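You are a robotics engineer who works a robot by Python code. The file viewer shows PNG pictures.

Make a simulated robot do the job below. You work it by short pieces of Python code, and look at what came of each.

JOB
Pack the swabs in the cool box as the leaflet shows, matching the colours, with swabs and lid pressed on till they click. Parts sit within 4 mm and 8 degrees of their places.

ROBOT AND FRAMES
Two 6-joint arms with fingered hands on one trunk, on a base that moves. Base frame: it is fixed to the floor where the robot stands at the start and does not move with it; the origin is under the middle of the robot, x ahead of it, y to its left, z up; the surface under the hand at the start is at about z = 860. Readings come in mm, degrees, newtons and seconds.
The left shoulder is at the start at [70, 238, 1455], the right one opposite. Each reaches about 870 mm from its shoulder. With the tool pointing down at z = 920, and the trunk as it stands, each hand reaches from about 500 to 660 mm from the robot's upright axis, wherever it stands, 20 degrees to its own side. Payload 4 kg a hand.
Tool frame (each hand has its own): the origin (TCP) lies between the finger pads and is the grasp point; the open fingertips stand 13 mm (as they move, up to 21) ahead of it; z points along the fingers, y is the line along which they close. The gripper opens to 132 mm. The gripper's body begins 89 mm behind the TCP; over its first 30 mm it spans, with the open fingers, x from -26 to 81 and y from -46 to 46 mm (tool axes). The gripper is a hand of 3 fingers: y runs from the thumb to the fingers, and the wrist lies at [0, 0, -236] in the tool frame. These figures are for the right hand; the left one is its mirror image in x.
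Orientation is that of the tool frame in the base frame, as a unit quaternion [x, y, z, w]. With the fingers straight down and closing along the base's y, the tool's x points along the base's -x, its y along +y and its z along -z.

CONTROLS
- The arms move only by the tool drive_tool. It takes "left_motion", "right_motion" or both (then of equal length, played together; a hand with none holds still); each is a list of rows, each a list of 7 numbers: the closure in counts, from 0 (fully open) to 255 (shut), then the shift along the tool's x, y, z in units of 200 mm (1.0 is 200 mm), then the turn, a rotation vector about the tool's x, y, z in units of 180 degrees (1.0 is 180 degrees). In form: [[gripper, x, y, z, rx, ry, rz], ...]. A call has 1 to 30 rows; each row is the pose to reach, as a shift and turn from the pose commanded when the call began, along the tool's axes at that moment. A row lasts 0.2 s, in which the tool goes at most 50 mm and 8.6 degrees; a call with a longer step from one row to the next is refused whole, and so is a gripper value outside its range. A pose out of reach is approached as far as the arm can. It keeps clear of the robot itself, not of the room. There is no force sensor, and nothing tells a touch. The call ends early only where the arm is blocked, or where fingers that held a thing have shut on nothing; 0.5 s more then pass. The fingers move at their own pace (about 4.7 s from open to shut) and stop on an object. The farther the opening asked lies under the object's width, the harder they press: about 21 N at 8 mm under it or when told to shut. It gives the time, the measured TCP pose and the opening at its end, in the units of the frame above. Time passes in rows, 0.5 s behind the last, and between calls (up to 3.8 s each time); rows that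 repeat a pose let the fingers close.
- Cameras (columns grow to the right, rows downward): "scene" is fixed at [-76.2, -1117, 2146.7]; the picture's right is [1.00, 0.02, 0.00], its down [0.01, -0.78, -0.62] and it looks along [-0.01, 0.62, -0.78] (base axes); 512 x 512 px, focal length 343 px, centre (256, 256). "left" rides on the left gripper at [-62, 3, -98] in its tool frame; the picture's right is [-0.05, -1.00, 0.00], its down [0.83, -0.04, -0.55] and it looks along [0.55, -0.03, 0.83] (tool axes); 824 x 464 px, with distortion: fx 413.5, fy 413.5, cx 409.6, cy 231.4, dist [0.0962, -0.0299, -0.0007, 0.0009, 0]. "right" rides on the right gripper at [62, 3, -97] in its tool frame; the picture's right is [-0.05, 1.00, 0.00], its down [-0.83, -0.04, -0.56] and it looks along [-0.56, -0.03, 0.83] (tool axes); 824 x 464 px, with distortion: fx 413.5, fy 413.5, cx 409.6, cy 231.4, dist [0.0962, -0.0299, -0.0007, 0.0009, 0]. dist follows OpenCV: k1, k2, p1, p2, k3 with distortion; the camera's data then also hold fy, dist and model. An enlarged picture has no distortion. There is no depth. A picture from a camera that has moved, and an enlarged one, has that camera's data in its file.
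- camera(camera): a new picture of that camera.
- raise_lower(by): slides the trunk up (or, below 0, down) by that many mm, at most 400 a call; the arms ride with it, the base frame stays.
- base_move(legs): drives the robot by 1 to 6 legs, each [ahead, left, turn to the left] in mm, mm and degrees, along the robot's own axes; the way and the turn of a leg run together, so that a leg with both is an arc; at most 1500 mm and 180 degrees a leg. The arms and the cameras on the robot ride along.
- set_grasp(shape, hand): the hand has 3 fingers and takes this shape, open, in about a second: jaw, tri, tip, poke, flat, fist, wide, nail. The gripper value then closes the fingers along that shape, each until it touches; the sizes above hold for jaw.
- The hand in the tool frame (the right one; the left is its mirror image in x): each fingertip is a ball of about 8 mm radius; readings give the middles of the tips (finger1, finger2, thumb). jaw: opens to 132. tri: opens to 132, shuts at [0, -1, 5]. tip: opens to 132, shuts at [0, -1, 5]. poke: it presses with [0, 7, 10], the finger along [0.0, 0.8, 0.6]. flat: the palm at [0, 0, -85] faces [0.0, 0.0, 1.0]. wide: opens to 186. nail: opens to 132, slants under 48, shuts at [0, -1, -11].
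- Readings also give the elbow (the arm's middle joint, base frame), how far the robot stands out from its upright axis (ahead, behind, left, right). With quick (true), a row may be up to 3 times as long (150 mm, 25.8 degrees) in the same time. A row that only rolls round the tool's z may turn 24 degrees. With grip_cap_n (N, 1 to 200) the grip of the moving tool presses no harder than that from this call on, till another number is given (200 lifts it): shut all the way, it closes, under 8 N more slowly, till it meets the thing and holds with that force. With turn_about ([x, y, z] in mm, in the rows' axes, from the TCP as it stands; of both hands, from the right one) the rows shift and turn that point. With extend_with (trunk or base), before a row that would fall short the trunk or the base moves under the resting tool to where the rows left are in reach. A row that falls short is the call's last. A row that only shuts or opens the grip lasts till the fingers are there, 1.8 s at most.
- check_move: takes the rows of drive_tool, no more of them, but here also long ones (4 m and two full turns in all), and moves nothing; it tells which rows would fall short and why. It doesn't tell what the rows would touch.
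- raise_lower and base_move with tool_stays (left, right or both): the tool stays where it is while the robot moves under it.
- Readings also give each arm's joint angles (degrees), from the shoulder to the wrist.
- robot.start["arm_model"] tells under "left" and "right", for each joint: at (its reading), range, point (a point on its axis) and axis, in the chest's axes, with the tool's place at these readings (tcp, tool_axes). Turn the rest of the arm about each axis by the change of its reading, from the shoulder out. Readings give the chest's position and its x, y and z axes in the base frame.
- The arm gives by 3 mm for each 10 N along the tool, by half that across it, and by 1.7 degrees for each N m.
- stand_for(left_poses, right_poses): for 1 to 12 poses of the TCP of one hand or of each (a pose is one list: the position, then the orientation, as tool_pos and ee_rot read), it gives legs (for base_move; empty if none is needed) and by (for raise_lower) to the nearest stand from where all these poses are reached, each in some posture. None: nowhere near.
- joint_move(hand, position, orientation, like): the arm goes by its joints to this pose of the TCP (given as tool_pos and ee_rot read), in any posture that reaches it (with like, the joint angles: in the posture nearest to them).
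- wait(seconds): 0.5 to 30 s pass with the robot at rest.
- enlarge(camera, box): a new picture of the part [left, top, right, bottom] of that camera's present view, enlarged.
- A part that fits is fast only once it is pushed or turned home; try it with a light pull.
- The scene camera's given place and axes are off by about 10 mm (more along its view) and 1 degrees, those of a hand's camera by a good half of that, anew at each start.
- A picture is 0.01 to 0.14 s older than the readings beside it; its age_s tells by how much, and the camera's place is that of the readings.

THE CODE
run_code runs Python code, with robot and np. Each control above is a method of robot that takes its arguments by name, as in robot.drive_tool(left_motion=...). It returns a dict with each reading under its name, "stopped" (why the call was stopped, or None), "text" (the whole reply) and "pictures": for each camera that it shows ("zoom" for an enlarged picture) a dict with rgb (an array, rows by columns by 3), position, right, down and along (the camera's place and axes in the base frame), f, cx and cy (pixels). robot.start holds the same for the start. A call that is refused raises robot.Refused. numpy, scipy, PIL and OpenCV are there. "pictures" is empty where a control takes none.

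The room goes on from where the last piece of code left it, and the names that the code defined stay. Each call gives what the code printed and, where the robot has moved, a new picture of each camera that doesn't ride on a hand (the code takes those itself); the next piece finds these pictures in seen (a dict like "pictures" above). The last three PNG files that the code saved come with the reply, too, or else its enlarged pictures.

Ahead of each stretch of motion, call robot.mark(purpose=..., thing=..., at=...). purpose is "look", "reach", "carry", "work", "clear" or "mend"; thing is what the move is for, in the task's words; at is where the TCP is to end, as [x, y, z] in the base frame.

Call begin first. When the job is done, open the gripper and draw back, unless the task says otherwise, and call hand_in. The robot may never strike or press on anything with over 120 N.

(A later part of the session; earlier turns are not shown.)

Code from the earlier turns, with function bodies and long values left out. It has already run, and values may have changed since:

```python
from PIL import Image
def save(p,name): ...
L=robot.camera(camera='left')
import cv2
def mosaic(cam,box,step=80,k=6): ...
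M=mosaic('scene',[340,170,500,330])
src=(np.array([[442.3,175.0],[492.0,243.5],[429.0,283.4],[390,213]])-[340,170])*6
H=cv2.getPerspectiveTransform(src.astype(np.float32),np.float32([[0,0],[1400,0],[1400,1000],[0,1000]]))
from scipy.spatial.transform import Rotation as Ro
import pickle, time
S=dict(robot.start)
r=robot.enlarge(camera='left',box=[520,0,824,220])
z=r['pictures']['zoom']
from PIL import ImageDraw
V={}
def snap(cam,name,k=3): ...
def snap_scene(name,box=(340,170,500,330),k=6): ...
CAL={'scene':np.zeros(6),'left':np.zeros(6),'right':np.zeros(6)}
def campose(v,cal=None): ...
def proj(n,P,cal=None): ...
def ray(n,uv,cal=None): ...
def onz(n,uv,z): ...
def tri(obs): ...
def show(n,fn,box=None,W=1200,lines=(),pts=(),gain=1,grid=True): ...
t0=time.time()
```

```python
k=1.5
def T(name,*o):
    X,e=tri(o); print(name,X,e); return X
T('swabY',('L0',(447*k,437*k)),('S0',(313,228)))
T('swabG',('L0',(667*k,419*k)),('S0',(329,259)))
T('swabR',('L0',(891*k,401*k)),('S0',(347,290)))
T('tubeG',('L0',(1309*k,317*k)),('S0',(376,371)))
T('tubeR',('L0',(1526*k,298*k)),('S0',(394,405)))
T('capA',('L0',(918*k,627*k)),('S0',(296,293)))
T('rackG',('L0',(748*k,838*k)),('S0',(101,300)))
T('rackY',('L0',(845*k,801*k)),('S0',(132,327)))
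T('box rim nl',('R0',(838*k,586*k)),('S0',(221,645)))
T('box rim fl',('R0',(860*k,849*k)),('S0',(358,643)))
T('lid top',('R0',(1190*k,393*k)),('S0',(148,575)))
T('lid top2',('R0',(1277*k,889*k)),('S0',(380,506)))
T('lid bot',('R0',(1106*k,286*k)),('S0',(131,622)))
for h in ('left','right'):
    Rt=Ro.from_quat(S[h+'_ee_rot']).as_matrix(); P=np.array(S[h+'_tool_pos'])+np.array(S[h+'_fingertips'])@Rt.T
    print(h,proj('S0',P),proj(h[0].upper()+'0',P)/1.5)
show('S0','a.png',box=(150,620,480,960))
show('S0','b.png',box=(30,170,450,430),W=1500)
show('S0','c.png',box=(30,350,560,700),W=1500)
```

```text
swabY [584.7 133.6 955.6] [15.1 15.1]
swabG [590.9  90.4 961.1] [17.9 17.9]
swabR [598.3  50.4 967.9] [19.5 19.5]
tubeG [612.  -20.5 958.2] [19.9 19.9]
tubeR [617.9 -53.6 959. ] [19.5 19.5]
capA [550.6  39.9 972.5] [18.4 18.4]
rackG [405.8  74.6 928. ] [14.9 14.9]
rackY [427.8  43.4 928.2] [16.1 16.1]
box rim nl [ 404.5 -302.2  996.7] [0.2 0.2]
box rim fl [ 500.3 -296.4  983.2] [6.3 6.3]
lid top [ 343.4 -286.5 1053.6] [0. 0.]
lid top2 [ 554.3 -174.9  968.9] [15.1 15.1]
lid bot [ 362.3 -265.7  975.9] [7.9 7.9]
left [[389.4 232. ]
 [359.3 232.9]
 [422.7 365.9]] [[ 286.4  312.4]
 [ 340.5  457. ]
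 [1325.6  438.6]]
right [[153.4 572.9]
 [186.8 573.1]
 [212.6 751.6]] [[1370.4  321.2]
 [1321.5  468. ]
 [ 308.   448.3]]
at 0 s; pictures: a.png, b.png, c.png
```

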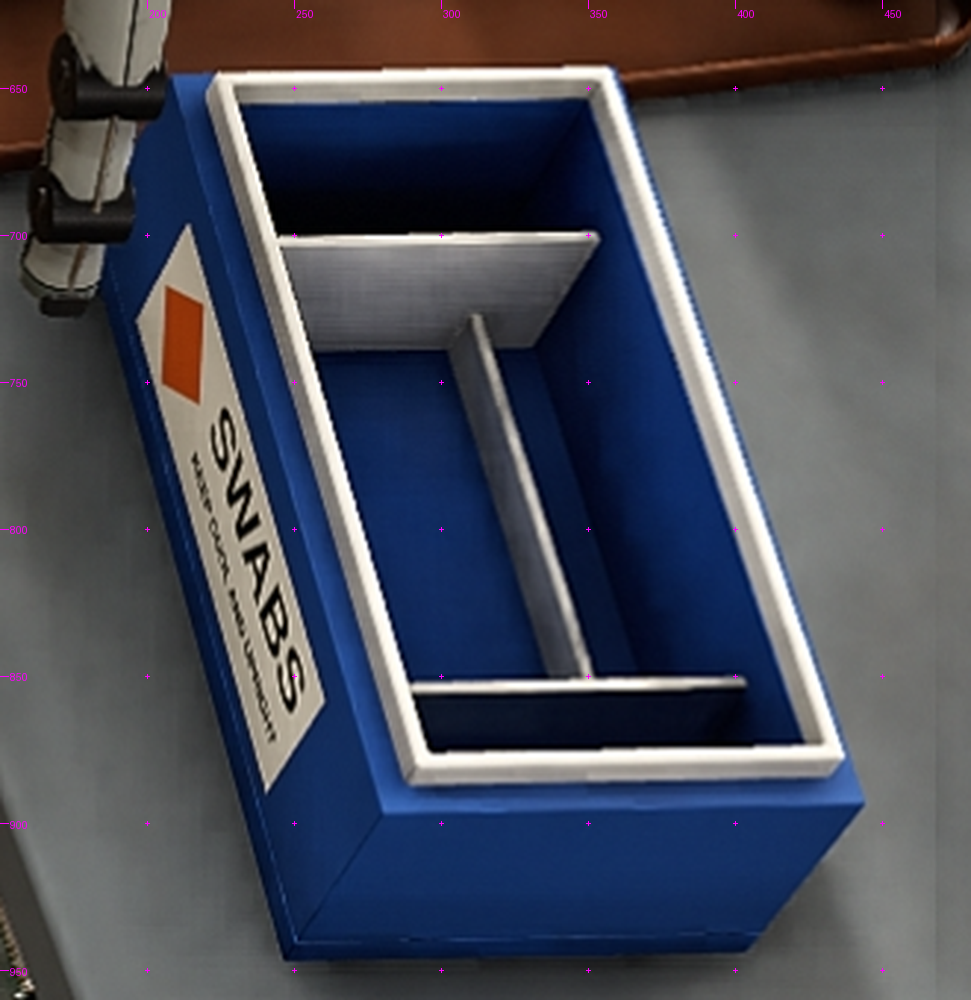

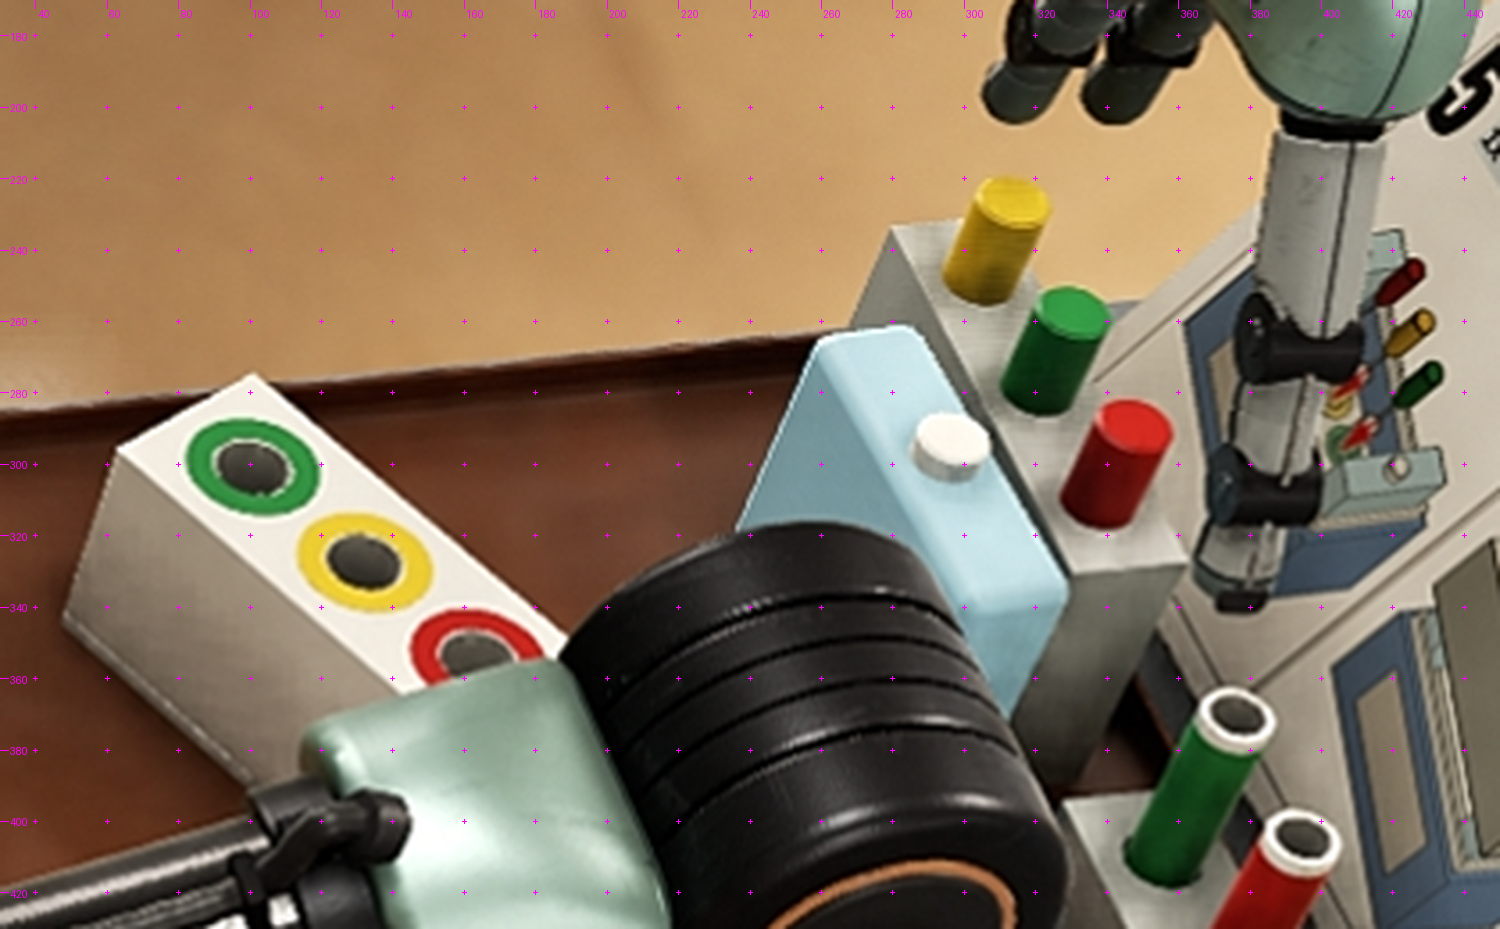

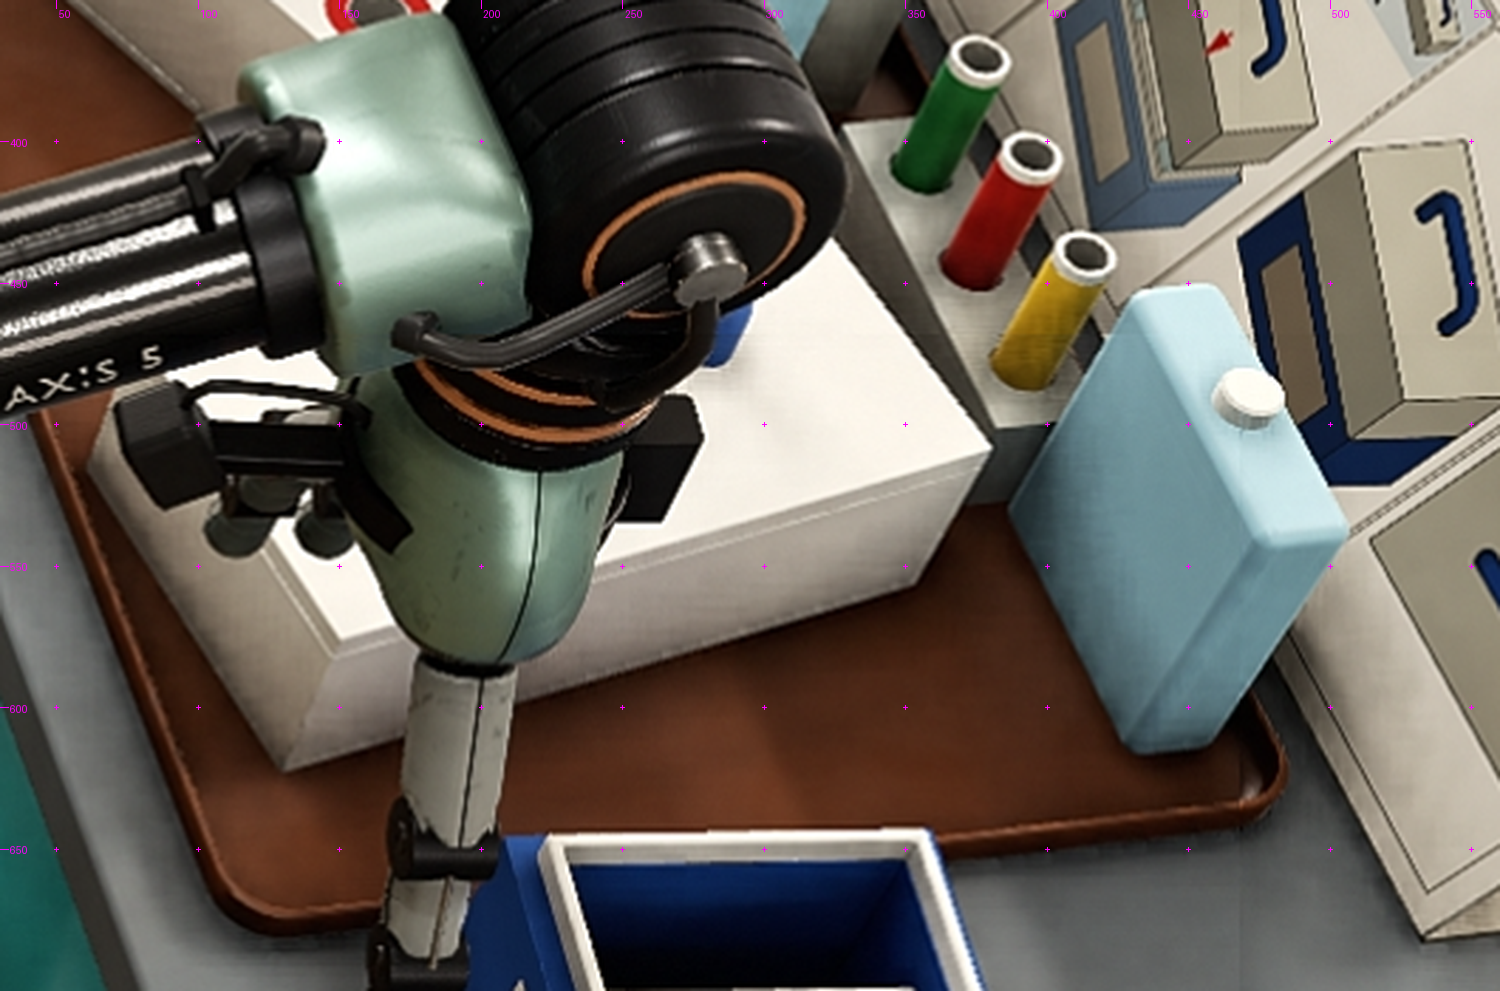

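```python
from scipy.optimize import least_squares
PAR={};PRI={};OBS=[]
def par(n,v,s=1000): PAR[n]=float(v);PRI[n]=(float(v),s)
for c,st,sr in (('scene',10,1.),('left',4,.5),('right',4,.5)):
    for i in range(6): par(f'{c}{i}',0,st if i<3 else sr)
PRI['scene2']=(0,20)
par('zt',860,5); par('tray',3,3)
def obj(n,x,y,a): par(n+'x',x);par(n+'y',y);par(n+'a',a)
def W_(p,n,u,v,z):
    a=np.radians(p[n+'a']);c,s=np.cos(a),np.sin(a)
    return np.array([p[n+'x']+c*u-s*v,p[n+'y']+s*u+c*v,z])
_cc={}
def ev(e,p=None):
    p=p or PAR
    if e not in _cc: _cc[e]=compile(e,'e','eval')
    return np.array(eval(_cc[e],{'W':lambda n,u,v,z:W_(p,n,u,v,z),'np':np,'HT':lambda *a:HT(*a)},p),float)
def HT(n,x,y,z):
    v=V[n]; return v['tp']+Ro.from_quat(v['tq']).apply([x,y,z])
def ob(view,e,uv,sig=None,crop=None):
    uv=np.array(uv,float)
    if crop: uv=uv/crop[2]+np.array(crop[:2])
    OBS.append((view,e,uv,sig or (0.7 if V[view]['cam']=='scene' else 2.5)))
def cal_of(p): return {c:np.array([p[f'{c}{i}'] for i in range(6)]) for c in CAL}
def solve(verbose=True,thr=2.5):
    names=list(PAR); x0=np.array([PAR[n] for n in names]); m=np.array([PRI[n][0] for n in names]); s=np.array([PRI[n][1] for n in names])
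    views=sorted({o[0] for o in OBS}); idx={v:[i for i,o in enumerate(OBS) if o[0]==v] for v in views}
    UV=np.array([o[2] for o in OBS]); SG=np.array([o[3] for o in OBS])[:,None]
    def res(x):
        p=dict(zip(names,x)); cal=cal_of(p); P=np.array([ev(o[1],p) for o in OBS]); out=np.zeros_like(UV)
        for v in views:
            c2=dict(cal)
            if v+'_0' in p: c2[V[v]['cam']]=cal[V[v]['cam']]+np.array([p[f'{v}_{i}'] for i in range(6)])
            out[idx[v]]=proj(v,P[idx[v]],c2)
        return np.r_[((out-UV)/SG).ravel(),(x-m)/s]
    r=least_squares(res,x0,loss='soft_l1',f_scale=2.0,x_scale='jac')
    PAR.update(zip(names,map(float,r.x))); CAL.update(cal_of(PAR))
    global SD
    SD=dict(zip(names,np.sqrt(np.diag(np.linalg.pinv(r.jac.T@r.jac)))))
    e=r.fun[:2*len(OBS)].reshape(-1,2)
    print('rms',np.sqrt((e**2).mean()))
    for o,x in zip(OBS,e):
        if np.linalg.norm(x)>thr: print('  big',o[0],o[1],x*o[3])
    if verbose: print(', '.join(f'{n}={PAR[n]:.1f}±{SD[n]:.1f}' for n in names if '_' not in n))
# box: u along +x (depth), v along +y (length)
obj('B',490,-400,8); par('Bu',57);par('Bv',110);par('Bh',75);par('Ru',50);par('Rv',103);par('Rh',85);par('Rt',4);par('Pv',64);par('Ph',60);par('Lu',22);par('Lh',25)
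par('d_v',50);par('d_h',40);par('d_a',15);par('d_b',15);par('l_v',80);par('l_0',15);par('l_1',60)
A=(150,620,1000/340);Bc=(30,170,1500/420);C=(30,350,1500/530);K=(0,0,1/1.5)
for e,uv in [("W('B',-Ru,Rv,zt+Rh)",(218,72)),("W('B',Ru,Rv,zt+Rh)",(612,66)),("W('B',Ru,-Rv,zt+Rh)",(845,757)),("W('B',-Ru,-Rv,zt+Rh)",(419,768)),
 ("W('B',-Ru+Rt,Rv-Rt,zt+Rh)",(233,82)),("W('B',Ru-Rt,Rv-Rt,zt+Rh)",(604,77)),("W('B',Ru-Rt,-Rv+Rt,zt+Rh)",(829,744)),("W('B',-Ru+Rt,-Rv+Rt,zt+Rh)",(428,753)),
 ("W('B',-Bu,Bv,zt+Bh)",(172,74)),("W('B',-Bu,-Bv,zt+Bh)",(383,813)),("W('B',Bu,-Bv,zt+Bh)",(865,803)),("W('B',-Bu,-Bv,zt)",(285,961)),("W('B',Bu,-Bv,zt)",(750,952)),
 ("W('B',Ru-Rt,Pv,zt+Ph)",(600,235)),("W('B',Ru-Rt,-Pv,zt+Ph)",(746,682)),("W('B',Lu,Pv-1.5,zt+Lh)",(477,315)),
 ("W('B',-Bu,l_v,zt+l_1)",(189,224)),("W('B',-Bu,l_v,zt+l_0)",(137,322)),("W('B',-Bu,-l_v,zt+l_1)",(325,702)),("W('B',-Bu,-l_v,zt+l_0)",(267,793)),
 ("W('B',-Bu,d_v+d_a,zt+d_h)",(167,285)),("W('B',-Bu,d_v,zt+d_h+d_b)",(203,303)),("W('B',-Bu,d_v-d_a,zt+d_h)",(198,403)),("W('B',-Bu,d_v,zt+d_h-d_b)",(162,384))]: ob('S0',e,uv,crop=A)
for e,uv in [("W('B',-Ru,Rv,zt+Rh)",(840,586)),("W('B',Ru,Rv,zt+Rh)",(861,849)),("W('B',-Ru+Rt,Rv-Rt,zt+Rh)",(826,598)),("W('B',-Bu,Bv,zt+Bh)",(864,535)),("W('B',Bu,Bv,zt+Bh)",(882,829)),("W('B',-Bu,Bv,zt)",(854,374)),
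 ("W('B',Ru-Rt,Pv,zt+Ph)",(748,768)),("W('B',Ru-Rt,-Pv,zt+Ph)",(355,786)),("W('B',Lu,-Pv+1.5,zt+Lh)",(384,661)),
 ("W('B',-Bu,l_v,zt+l_0)",(731,409)),("W('B',-Bu,l_v,zt+l_1)",(713,506)),
 ("W('B',-Bu,d_v+d_a,zt+d_h)",(707,454)),("W('B',-Bu,d_v,zt+d_h+d_b)",(628,499)),("W('B',-Bu,d_v-d_a,zt+d_h)",(577,462)),("W('B',-Bu,d_v,zt+d_h-d_b)",(654,422))]: ob('R0',e,uv,crop=K)
# lid: u along its length
obj('D',470,-110,15);par('Du',110);par('Dv',57);par('Dh',55)
for e,uv in [("W('D',-Du,-Dv,zt+tray+Dh)",(342,639)),("W('D',Du,-Dv,zt+tray+Dh)",(991,447)),("W('D',-Du,-Dv,zt+tray)",(286,772)),("W('D',Du,-Dv,zt+tray)",(916,583)),("W('D',-Du,Dv,zt+tray)",(87,468))]: ob('S0',e,uv,crop=C)
for e,uv in [("W('D',-Du,-Dv,zt+tray+Dh)",(1190,393)),("W('D',Du,-Dv,zt+tray+Dh)",(1277,889)),("W('D',-Du,-Dv,zt+tray)",(1106,286)),("W('D',-Du,Dv,zt+tray)",(1563,123))]: ob('R0',e,uv,crop=K)
for e,uv in [("W('D',Du,Dv,zt+tray)",(1150,383)),("W('D',Du,Dv,zt+tray+Dh)",(1240,504))]: ob('L0',e,uv,crop=K)
# rack: v toward green
obj('K',430,40,35);par('Ku',18);par('Kv',60);par('Kh',60);par('Kp',38)
for e,uv in [("W('K',Ku,Kv,zt+tray+Kh)",(653,825)),("W('K',-Ku,Kv,zt+tray+Kh)",(731,889)),("W('K',-Ku,-Kv,zt+tray+Kh)",(1046,776)),("W('K',Ku,-Kv,zt+tray+Kh)",(985,692)),("W('K',Ku,Kv,zt+tray)",(678,680)),
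 ("W('K',0,Kp,zt+tray+Kh)",(748,838)),("W('K',0,0,zt+tray+Kh)",(845,802)),("W('K',0,-Kp,zt+tray+Kh)",(949,763))]: ob('L0',e,uv,crop=K)
for e,uv in [("W('K',-Ku,Kv,zt+tray+Kh)",(117,449)),("W('K',Ku,Kv,zt+tray+Kh)",(254,373)),("W('K',-Ku,Kv,zt+tray)",(63,622)),("W('K',0,Kp,zt+tray+Kh)",(253,467)),("W('K',0,0,zt+tray+Kh)",(364,562))]: ob('S0',e,uv,crop=Bc)
# swab stand
obj('S',595,90,8);par('Su',15);par('Sv',55);par('Sh',75);par('Sp',38);par('St',100)
for e,uv in [("W('S',Su,Sv,zt+tray+Sh)",(366,307)),("W('S',Su,-Sv,zt+tray+Sh)",(991,251)),("W('S',-Su,-Sv,zt+tray+Sh)",(987,390)),("W('S',Su,Sv,zt+tray)",(500,189)),("W('S',Su,-Sv,zt+tray)",(936,149)),
 ("W('S',0,Sp,zt+tray+St)",(445,440)),("W('S',0,0,zt+tray+St)",(667,422)),("W('S',0,-Sp,zt+tray+St)",(891,403))]: ob('L0',e,uv,crop=K)
for e,uv in [("W('S',-Su,Sv,zt+tray+Sh)",(892,227)),("W('S',-Su,-Sv,zt+tray+Sh)",(1083,571)),("W('S',Su,-Sv,zt+tray+Sh)",(1187,562)),("W('S',0,Sp,zt+tray+St)",(1013,201)),("W('S',0,0,zt+tray+St)",(1073,312)),("W('S',0,-Sp,zt+tray+St)",(1134,426))]: ob('S0',e,uv,crop=Bc)
obj('T',620,-60,8);par('Tu',15);par('Tv',55);par('Th',35);par('Tp',38);par('Tt',90)
for e,uv in [("W('T',Tu,Tv,zt+tray+Th)",(1116,163)),("W('T',-Tu,Tv,zt+tray+Th)",(1101,304)),("W('T',Tu,Tv,zt+tray)",(1072,128)),("W('T',-Tu,Tv,zt+tray)",(1063,249)),("W('T',Tu,-Tv,zt+tray)",(1540,84)),("W('T',0,Tp,zt+tray+Tt)",(1309,317)),("W('T',0,0,zt+tray+Tt)",(1526,298))]: ob('L0',e,uv,crop=K)
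for e,uv in [("W('T',-Tu,Tv,zt+tray+Th)",(843,124)),("W('T',-Tu,-Tv,zt+tray+Th)",(999,427)),("W('T',0,Tp,zt+tray+Tt)",(981,58)),("W('T',0,0,zt+tray+Tt)",(1033,154)),("W('T',0,-Tp,zt+tray+Tt)",(1087,255))]: ob('S0',e,uv,crop=C)
obj('I',550,40,10);obj('J',640,-190,10);par('Ic',110)
ob('L0',"W('I',0,0,zt+tray+Ic)",(918,628),crop=K);ob('S0',"W('I',0,0,zt+tray+Ic)",(952,438),crop=Bc);ob('S0',"W('J',0,0,zt+tray+Ic)",(1251,392),crop=C)
for h,uvs in (('left',[(342,196),(314.5,195.5)]),('right',[(113.5,537),(145,537)])):
    Rt=Ro.from_quat(S[h+'_ee_rot']).as_matrix(); P=np.array(S[h+'_tool_pos'])+np.array(S[h+'_fingertips'])@Rt.T
    for X,uv in zip(P,uvs): ob('S0',str([float(x) for x in X]),uv,sig=4)
solve()
```

```text
rms 0.5282166873832527
  big S0 W('S',-Su,-Sv,zt+tray+Sh) [-2.5  0.3]
scene0=-4.0±5.8, scene1=1.5±4.1, scene2=-18.0±11.4, scene3=-0.8±0.1, scene4=1.0±0.2, scene5=0.4±0.2, left0=6.0±2.9, left1=0.2±2.7, left2=3.3±2.0, left3=0.3±0.1, left4=0.3±0.2, left5=0.4±0.2, right0=2.4±2.5, right1=1.5±1.7, right2=5.9±2.6, right3=0.2±0.2, right4=-0.2±0.2, right5=-0.3±0.2, zt=863.2±2.7, tray=4.6±1.1, Bx=500.6±2.1, By=-393.3±2.7, Ba=1.5±0.2, Bu=55.0±0.4, Bv=100.1±0.7, Bh=74.3±0.9, Ru=48.4±0.4, Rv=93.9±0.7, Rh=84.1±0.9, Rt=3.1±0.2, Pv=61.0±0.5, Ph=58.7±0.8, Lu=25.5±0.6, Lh=25.7±1.0, Dx=493.5±1.7, Dy=-142.1±2.3, Da=19.1±0.3, Du=99.8±0.7, Dv=54.9±0.5, Dh=60.7±0.7, Kx=451.2±1.7, Ky=26.4±2.7, Ka=34.5±0.4, Ku=21.8±0.3, Kv=58.0±0.5, Kh=59.8±0.6, Kp=36.1±0.4, Sx=610.8±2.0, Sy=67.2±3.0, Sa=8.1±0.3, Su=13.6±0.2, Sv=55.8±0.5, Sh=75.6±0.7, Sp=36.0±0.3, St=101.5±0.9, Tx=631.2±2.1, Ty=-76.4±2.5, Ta=8.0±0.3, Tu=15.6±0.2, Tv=55.9±0.5, Th=35.6±0.6, Tp=36.1±0.4, Tt=83.8±0.8, Ix=571.1±1.9, Iy=22.6±2.8, Ia=10.0±1000.0, Jx=653.9±2.3, Jy=-177.3±2.5, Ja=10.0±1000.0, Ic=105.5±1.0
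at 0 s; pictures: none, as the robot has not moved
```

```python
AM=robot.start['arm_model']
def fk(h,q,full=False):
    m=AM[h]; Rm=np.eye(3); t=np.zeros(3); pts=[]
    for i in range(7):
        a=np.array(m['axis'][i]); p=np.array(m['point'][i]); pts.append(Rm@p+t)
        if not a.any(): continue
        Ri=Ro.from_rotvec(a/np.linalg.norm(a)*np.radians(q[i]-m['at'][i])).as_matrix()
        t=t+Rm@(p-Ri@p); Rm=Rm@Ri
    P=Rm@np.array(m['tcp'])+t; Rt=Rm@np.array(m['tool_axes']).T
    return (P,Rt,pts) if full else (P,Rt)
R0_=Ro.from_quat([0,1,0,0])
def ori(psi): return Ro.from_euler('z',psi,degrees=True)*R0_
def ik(h,P,Rr,base=(0,0,0,0),q0=None):
    Rb=Ro.from_euler('z',base[2],degrees=True); c=np.array([3.3+base[0],-0.7+base[1],1455+base[3]])
    Pl=Rb.inv().apply(np.array(P)-c); Rl=(Rb.inv()*Rr).as_matrix()
    q0=np.array(q0 if q0 is not None else [20,5,0,75,0,-95,0],float); fr=[0,1,3,4,5,6]
    def f(x):
        q=q0.copy();q[fr]=x;p,Rt=fk(h,q); return np.r_[p-Pl,200*Ro.from_matrix(Rt@Rl.T).as_rotvec()]
    r=least_squares(f,q0[fr]); q=q0.copy();q[fr]=r.x; q[6]=(q[6]+180)%360-180
    rg=np.array(AM[h]['range']); mg=np.minimum(q-rg[:,0],rg[:,1]-q)[fr].min()
    return q,mg,np.linalg.norm(r.fun)
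# leaflet
b=onz('S0',(533,681),PAR['zt']); print('leaf br',b)
n=np.array([-np.sin(np.radians(8)),np.cos(np.radians(8)),0]); p,d=ray('S0',(910,440)); tr=p+d*((b-p)@n)/(d@n); print('tr',tr,np.linalg.norm(tr-b)); tl=onz('S0',(612,30),tr[2]); print('tl',tl,np.linalg.norm(tl-tr))
print('cart edge',onz('R0',(45,400),863),onz('R0',(1900,20),863))
poses={'J':([654,-177,960],-80),'Jup':([654,-177,1080],-80),'I':([571,23,960],-80),'Iup':([571,23,1090],-80),'bx1':([502,-470,965],-178.5),'bx1up':([502,-470,1080],-178.5),'bx1b':([502,-470,1080],1.5),'bx2':([498,-316,965],-178.5),'bx2up':([498,-316,1090],-178.5),
'K':([451,26,920],-235.5),'Kup':([451,26,1050],-235.5),'Kb':([500,-393,925],-88.5),'Kbup':([500,-393,1060],-88.5),'SY':([606,103,960],-82),'SYup':([606,103,1070],-82),'lid':([493,-142,950],19),'lidup':([493,-142,1090],19-180)}
for base in [(0,170,0,0),(0,200,0,40),(-30,180,0,40),(0,230,-8,40),(0,100,10,40)]:
    print(base)
    for k_,(P,psi) in poses.items():
        q,mg,e=ik('right',P,ori(psi),base); print('  ',k_,q,round(mg),round(e,1))
```

```text
leaf br [ 714.2 -275.   863.2]
tr [ 865.1 -253.8 1123.1] 301.2344955701825
tl [ 806.7  166.5 1123.1] 424.31448511417653
cart edge [ 399.8 -517.3  863. ] [ 354.8 -197.4  863. ]
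(0, 170, 0, 0)
   J [ 60.3   9.8   0.   10.8   5.1 -70.2 -20.1] 9 6.8
   Jup [ 53.8  11.2   0.   44.9   6.7 -99.3 -18. ] 16 0.0
   I [ 30.4 -10.7   0.   63.8  -9.2 -94.7  -5.3] 12 0.0
   Iup [  35.   -12.9    0.    80.   -11.6 -115.4   -7.5] 0 0.0
   bx1 [ 52.4  38.9   0.   10.8  23.8 -70.9  47.9] 9 3.1
   bx1up [ 40.   46.2   0.   47.   33.8 -96.4  58.8] 19 0.0
   bx1b [  40.1   46.2    0.    46.9   33.7  -96.4 -121.2] 19 0.0
   bx2 [ 20.   32.8   0.   69.4  30.6 -92.5  77.5] 22 0.0
   bx2up [  23.4   40.6    0.    84.2   39.2 -109.1   84.5] 6 0.0
   K [  6.3 -15.4   0.   89.5 -15.3 -96.  145.6] 8 0.0
   Kup [  11.2  -21.2    0.   106.7  -23.3 -116.8  138.8] -2 0.0
   Kb [ 30.6  34.5   0.   42.2  29.8 -79.5 -26.8] 35 0.0
   Kbup [  27.2   43.8    0.    67.2   38.7 -100.1  -17.3] 15 0.0
   SY [ 43.9 -16.9   0.   38.9 -12.1 -84.4   5.2] 6 0.0
   SYup [  43.4  -19.6    0.    59.4  -14.5 -104.1    2.2] 3 0.0
   lid [  14.4   11.5    0.    85.6   11.3 -100.2 -109.9] 15 0.0
   lidup [  21.6   15.1    0.   101.4   16.8 -122.8   74.5] -8 0.0
(0, 200, 0, 40)
   J [ 56.5  12.    0.   10.8   7.  -63.5 -22.7] 9 22.7
   Jup [ 56.1  13.4   0.   32.7   7.5 -89.7 -21.3] 25 0.0
   I [ 30.5  -6.7   0.   57.2  -5.7 -88.   -6.4] 16 0.0
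   Iup [  32.3   -8.3    0.    77.8   -7.4 -110.4   -8.1] 5 0.0
   bx1 [ 47.5  39.4   0.   10.8  27.1 -62.5  46.4] 9 27.9
   bx1up [ 55.1  43.4   0.   18.   23.3 -81.9  47.2] 16 0.0
   bx1b [  55.3   43.4    0.    17.6   23.2  -81.8 -132.9] 16 0.0
   bx2 [ 23.5  32.2   0.   55.9  29.5 -84.1  71. ] 31 0.0
   bx2up [  22.8   40.8    0.    75.9   38.  -102.    79.1] 13 0.0
   K [  6.4  -9.5   0.   83.5  -9.4 -90.1 146.6] 14 0.0
   Kup [   9.   -13.4    0.   103.8  -14.2 -112.5  142.1] 3 0.0
   Kb [ 45.3  33.1   0.   10.8  25.3 -61.9 -38.3] 9 8.6
   Kbup [ 30.4  42.3   0.   54.4  35.5 -92.5 -24.6] 23 0.0
   SY [ 45.5 -13.3   0.   29.8  -9.5 -76.4   3.9] 10 0.0
   SYup [ 40.8 -15.8   0.   57.8 -12.  -99.6   0.5] 7 0.0
   lid [  14.6   14.4    0.    77.    14.   -92.2 -112.2] 23 0.0
   lidup [  18.5   19.5    0.    96.6   20.4 -114.9   73.4] 0 0.0
(-30, 180, 0, 40)
   J [ 57.1   9.9   0.   10.8   5.7 -60.8 -20.4] 9 38.5
   Jup [ 68.   10.6   0.   10.8   4.1 -77.5 -20.6] 9 8.2
   I [ 39.4  -8.    0.   42.   -6.2 -81.9  -4. ] 15 0.0
   Iup [  38.6   -9.8    0.    67.    -7.9 -106.    -6. ] 9 0.0
   bx1 [ 49.4  36.7   0.   10.8  24.4 -61.7  49.4] 9 33.0
   bx1up [ 61.6  39.9   0.   10.8  18.1 -78.   48.5] 9 4.3
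   bx1b [  61.6   39.9    0.    10.8   18.1  -78.  -131.5] 9 4.4
   bx2 [ 29.9  28.1   0.   49.2  24.3 -83.1  70.5] 32 0.0
   bx2up [  28.9   34.9    0.    70.8   30.9 -102.9   77.4] 12 0.0
   K [ 12.4 -11.2   0.   75.4 -10.9 -88.2 148.3] 12 0.0
   Kup [  14.2  -15.3    0.    96.3  -15.8 -110.4  143.8] 5 0.0
   Kb [ 47.   30.5   0.   10.8  22.5 -60.9 -35.1] 9 15.5
   Kbup [ 36.8  37.6   0.   48.9  29.2 -92.1 -25.2] 23 0.0
   SY [ 56.  -14.1   0.   10.7  -8.3 -64.8   6.9] 9 14.9
   SYup [ 50.9 -16.    0.   39.9  -9.9 -92.    4.2] 7 0.0
   lid [  20.4   10.7    0.    69.9   10.   -90.8 -112.6] 24 0.0
   lidup [  23.8   14.     0.    90.2   14.1 -114.1   71.1] 1 0.0
(0, 230, -8, 40)
   J [ 57.6   6.    0.   10.8   3.4 -59.4 -24.4] 9 46.9
   Jup [ 68.3   6.5   0.   10.7   2.5 -75.8 -24.5] 9 16.6
   I [ 38.6 -11.2   0.   42.7  -8.8 -82.1  -9.7] 12 0.0
   Iup [  37.8  -13.7    0.    67.4  -11.2 -105.8  -12.6] 9 0.0
   bx1 [ 52.2  32.3   0.   10.8  20.1 -58.4  46.4] 9 53.6
   bx1up [ 63.8  34.9   0.   10.8  14.8 -74.   45.6] 9 24.8
   bx1b [  63.8   34.9    0.    10.8   14.7  -74.  -134.4] 9 24.9
   bx2 [ 41.   23.1   0.   34.2  17.6 -78.3  61.2] 32 0.0
   bx2up [  37.4   28.1    0.    61.5   22.5 -101.6   67.2] 13 0.0
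   K [ 11.4 -13.3   0.   76.1 -13.  -88.1 140.7] 10 0.0
   Kup [  13.1  -18.2    0.    96.9  -18.8 -109.8  135.2] 5 0.0
   Kb [ 49.4  26.7   0.   10.8  18.6 -58.1 -38.6] 9 33.6
   Kbup [ 52.4  30.5   0.   28.3  18.1 -85.1 -36.1] 26 0.0
   SY [ 55.2 -17.4   0.   10.7 -10.5 -65.5   2.5] 6 10.8
   SYup [ 47.6 -20.1   0.   44.2 -13.4 -93.6  -1.7] 3 0.0
   lid [  23.7    7.6    0.    65.8    7.   -89.8 -120.1] 25 0.0
   lidup [  26.7    9.8    0.    86.6    9.6 -113.5   62.4] 1 0.0
(0, 100, 10, 40)
   J [ 41.9  14.5   0.   35.8  10.9 -79.  -11.9] 34 0.0
   Jup [  39.    17.5    0.    62.1   13.8 -102.3   -8.3] 13 0.0
   I [ 25.5  -7.5   0.   64.9  -6.7 -90.7   3.2] 15 0.0
   Iup [  28.3   -9.5    0.    84.1   -8.9 -112.6    1.1] 2 0.0
   bx1 [ 12.6  48.8   0.   50.2  49.2 -76.   68.7] 39 0.0
   bx1up [  2.6  64.6   0.   70.4  65.1 -84.3  80.8] 31 0.0
   bx1b [  2.6  64.6   0.   70.4  65.1 -84.3 -99.3] 31 0.0
   bx2 [  2.3  39.9   0.   80.4  40.  -85.   92.3] 30 0.0
   bx2up [  0.5  56.    0.   97.1  56.4 -94.6 104.4] 20 0.0
   K [  2.9 -13.6   0.   86.7 -13.6 -89.8 156.3] 9 0.0
   Kup [   5.3  -19.7    0.   106.9  -21.  -111.2  149.5] 3 0.0
   Kb [  7.8  41.5   0.   59.9  42.7 -75.4 -11.6] 40 0.0
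   Kbup [ -0.8  59.7   0.   83.2  60.  -85.9   2.6] 29 0.0
   SY [ 41.3 -13.3   0.   37.3 -10.  -79.7  12.7] 10 0.0
   SYup [  38.6  -15.8    0.    61.6  -12.5 -101.2    9.6] 7 0.0
   lid [  4.9  14.1   0.   89.7  14.2 -94.8 -99.1] 20 0.0
   lidup [  10.    20.3    0.   108.6   22.7 -117.5   88.2] -2 0.0
at 0 s; pictures: none, as the robot has not moved
```

```python
poses={'J':([654,-177,955],-80),'Jup':([654,-177,1075],-80),'I':([571,23,955],-80),'Iup':([571,23,1080],-80),'bx1':([502,-470,960],1.5),'bx1up':([502,-470,1075],1.5),'bx2':([498,-316,965],1.5),'bx2up':([498,-316,1075],1.5),
'K':([451,26,918],-235.5),'Kup':([451,26,1030],-235.5),'Kb':([500,-393,920],-88.5),'Kbup':([500,-393,1080],-88.5),'SY':([606,103,955],-82),'SYup':([606,103,1070],-82),'TY':([636,-112,940],-82),'lid':([493,-142,945],-161),'lidup':([493,-142,1060],19-180)}
res=[]
for bx in (0,):
  for by in (60,100,140,180):
    for bh in (0,4,8,12):
      for bz in (0,20,35):
        ms=[]
        for k_,(P,psi) in poses.items():
            q,mg,e=ik('right',P,ori(psi),(bx,by,bh,bz)); ms.append((min(mg,(q[3]-20)/2) if e<0.1 else -e-5,k_))
        res.append((min(ms),bx,by,bh,bz))
res.sort(reverse=True)
for r_ in res[:15]: print(r_)
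def boxw(n,u,v,z0,z1,cu=0,cv=0):
    c=[(-u,-v),(u,-v),(u,v),(-u,v),(-u,-v)]
    return [[W_(PAR,n,a+cu,b+cv,z) for a,b in c] for z in (z0,z1)]+[[W_(PAR,n,a+cu,b+cv,z) for z in (z0,z1)] for a,b in c[:4]]
def circ(P,r): return [np.array(P)+r*np.array([np.cos(a),np.sin(a),0]) for a in np.linspace(0,2*np.pi,33)]
z0=PAR['zt']+PAR['tray']; PAR['Ia']=11; PAR['Ja']=8
ln=[boxw('I',12,43,z0,z0+100)+[circ(W_(PAR,'I',0,0,z0+105.5),8)],boxw('J',12,43,z0,z0+100)]
show('L0','a.png',box=(950,400,1800,1050),lines=ln);show('S0','b.png',box=(200,230,540,640),lines=ln);show('R0','c.png',box=(1400,1100,2100,1392),lines=ln)
```

```text
((np.float64(2.0461616714111557), 'Iup'), 0, 100, 12, 35)
((np.float64(1.8848407043896032), 'J'), 0, 140, 8, 35)
((np.float64(0.7956244847477478), 'Iup'), 0, 140, 12, 35)
((np.float64(0.5873189848130096), 'lidup'), 0, 100, 8, 35)
((np.float64(0.34184268872540713), 'Iup'), 0, 140, 8, 20)
((np.float64(-0.28543480487533657), 'Iup'), 0, 100, 12, 20)
((np.float64(-0.5328296483662527), 'Kup'), 0, 60, 12, 35)
((np.float64(-1.5681339969192862), 'Iup'), 0, 140, 12, 20)
((np.float64(-1.8532096221600511), 'lidup'), 0, 100, 8, 20)
((np.float64(-2.6928427985355086), 'Iup'), 0, 140, 8, 0)
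((np.float64(-2.793109657659201), 'lidup'), 0, 60, 12, 20)
((np.float64(-3.715841348208741), 'Iup'), 0, 180, 8, 0)
((np.float64(-3.944932477948072), 'lidup'), 0, 140, 4, 0)
((np.float64(-4.35037995092916), 'Kup'), 0, 100, 4, 20)
((np.float64(-5.08364896452585), 'lidup'), 0, 100, 8, 0)
at 0 s; pictures: a.png, b.png, c.png
```

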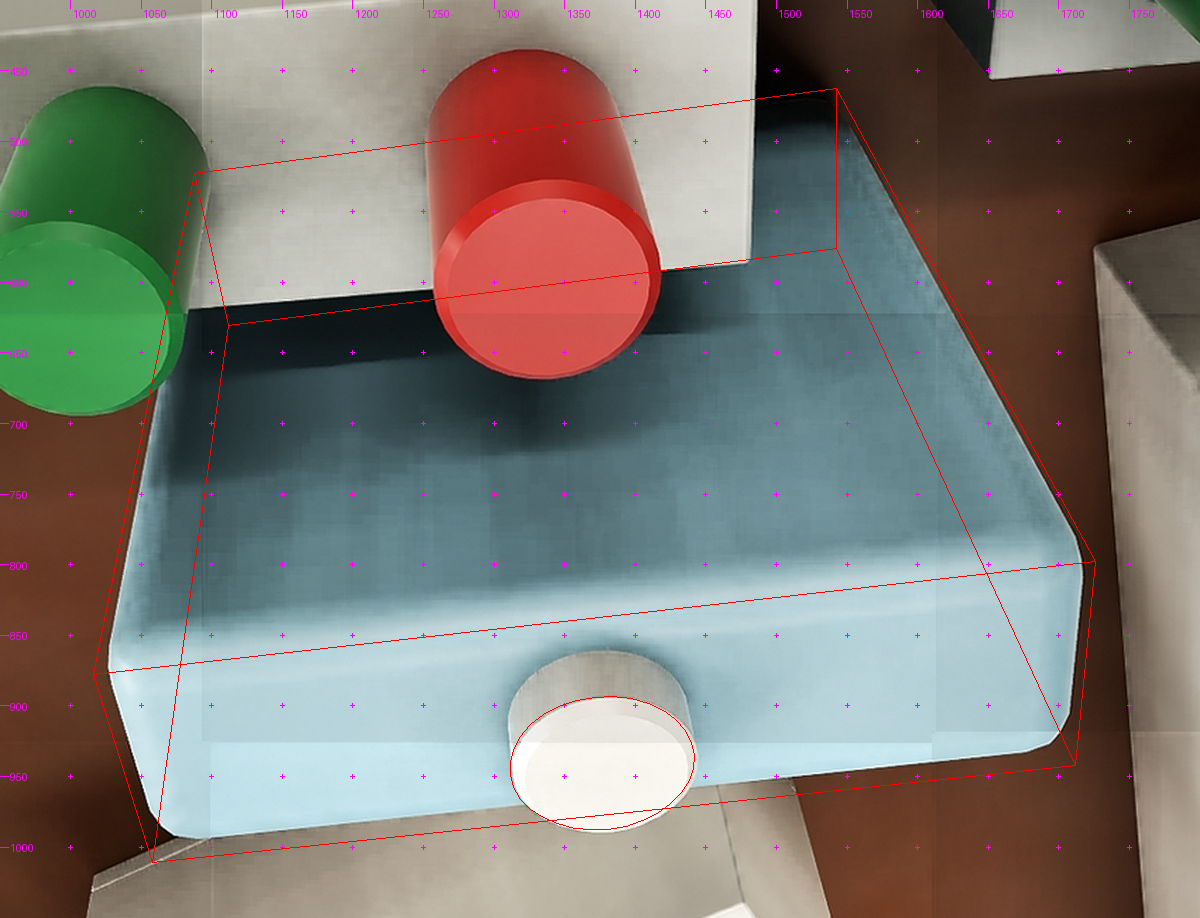

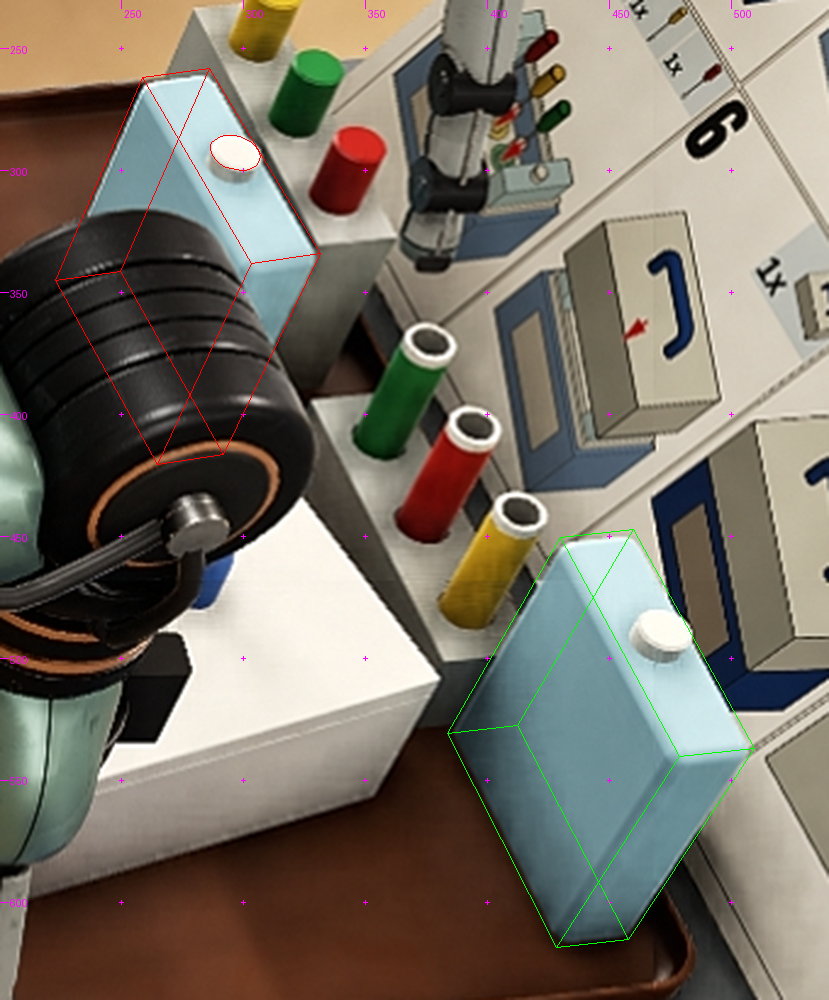

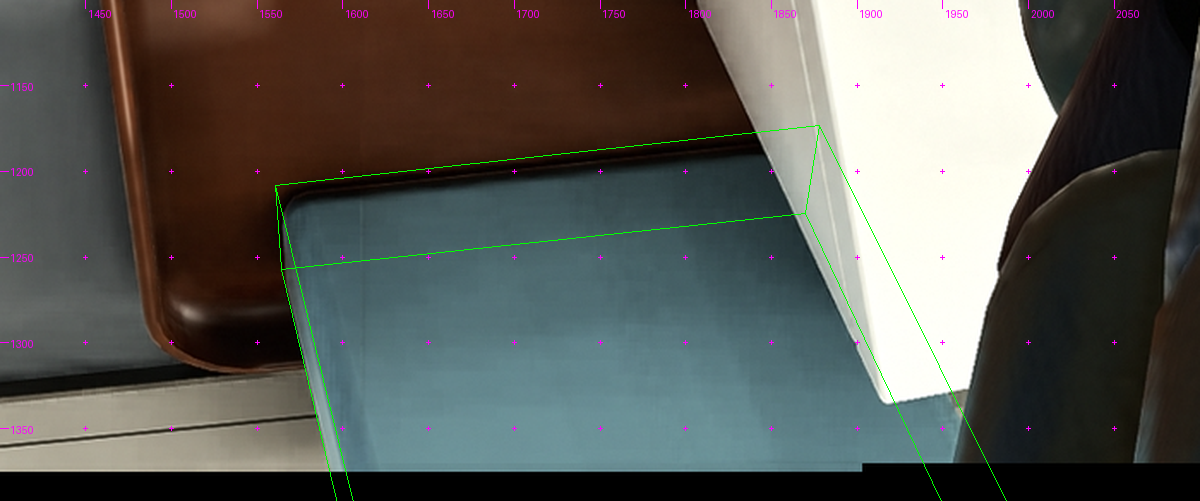

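```python
snap_scene('Sb',box=(215,220,375,380))
def rect(x,y,a,u,v,z):
    Rz=Ro.from_euler('z',a,degrees=True); return [np.array([x,y,z])+Rz.apply([p,q,0]) for p,q in [(-u,-v),(u,-v),(u,v),(-u,v),(-u,-v)]]
show('Sb','a.png',lines=[[rect(2.7,3.4,0,235,235,250)],[rect(2.7,123,10,235,235,250)],[[[400,-517,250],[313,100,250]],[[313,100,0],[313,100,860]]]],gain=1.4)
```

```text
at 0 s; pictures: a.png
```

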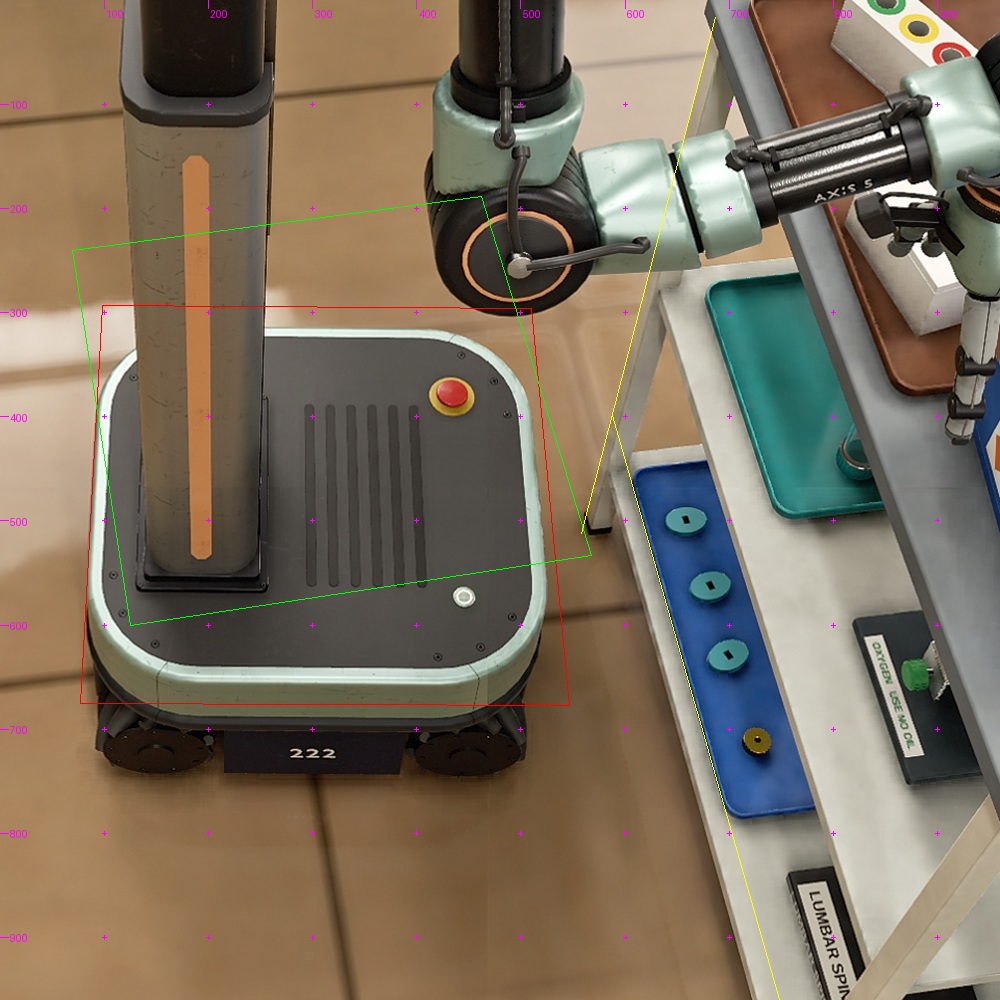

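```python
def upd(r):
    S.update({k:v for k,v in r.items() if k!='pictures'})
    if r.get('stopped'): print('STOPPED',r['stopped'])
    return r
robot.mark(purpose='reach',thing='ice pack',at=[434,-112,1021])
upd(robot.raise_lower(by=35))
r=upd(robot.base_move(legs=[[10,120,10]])); print(r['text'])
snap('left','L1');snap('right','R1');snap_scene('S1')
show('L1','a.png',W=1648);show('R1','b.png',W=1648);show('S1','c.png',W=960)
```

```text
time_s: 3.0
left_tool_pos: [599.0, 281.5, 1021.2]
left_ee_rot: [-0.088, 0.996, -0.001, 0.0]
left_width: 131.9
left_shape: jaw
left_fingertips: [[-12.0, 73.9, 4.7], [12.2, 73.5, 5.7], [0.1, -74.9, 4.3]]
left_joint angles: [47.6, -18.5, 0.0, 37.6, -12.4, -86.7, 104.6]
left_elbow: [285.6, 311.4, 1308.2]
right_tool_pos: [435.1, -107.9, 1021.8]
right_ee_rot: [-0.088, 0.996, 0.0, -0.001]
right_width: 131.9
right_shape: jaw
right_fingertips: [[12.0, 74.0, 4.8], [-11.7, 74.3, 4.8], [-0.1, -74.7, 4.2]]
right_joint angles: [-3.8, 17.5, 0.0, 114.0, 18.5, -109.0, -82.6]
right_elbow: [136.1, -193.0, 1182.5]
trunk travel left (down, up): [-935.0, 5.0]
robot x, y, heading: [-1.3, 125.9, 10.2]
stands out: [706.0, 262.0, 307.0, 396.0]
chest position: [2.7, 122.5, 1489.5]
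chest axes: [[0.9847, 0.1745, -0.0023], [-0.1745, 0.9847, -0.0002], [0.0023, 0.0006, 1.0]]
at 3 s; pictures: scene, a.png, b.png, c.png
```

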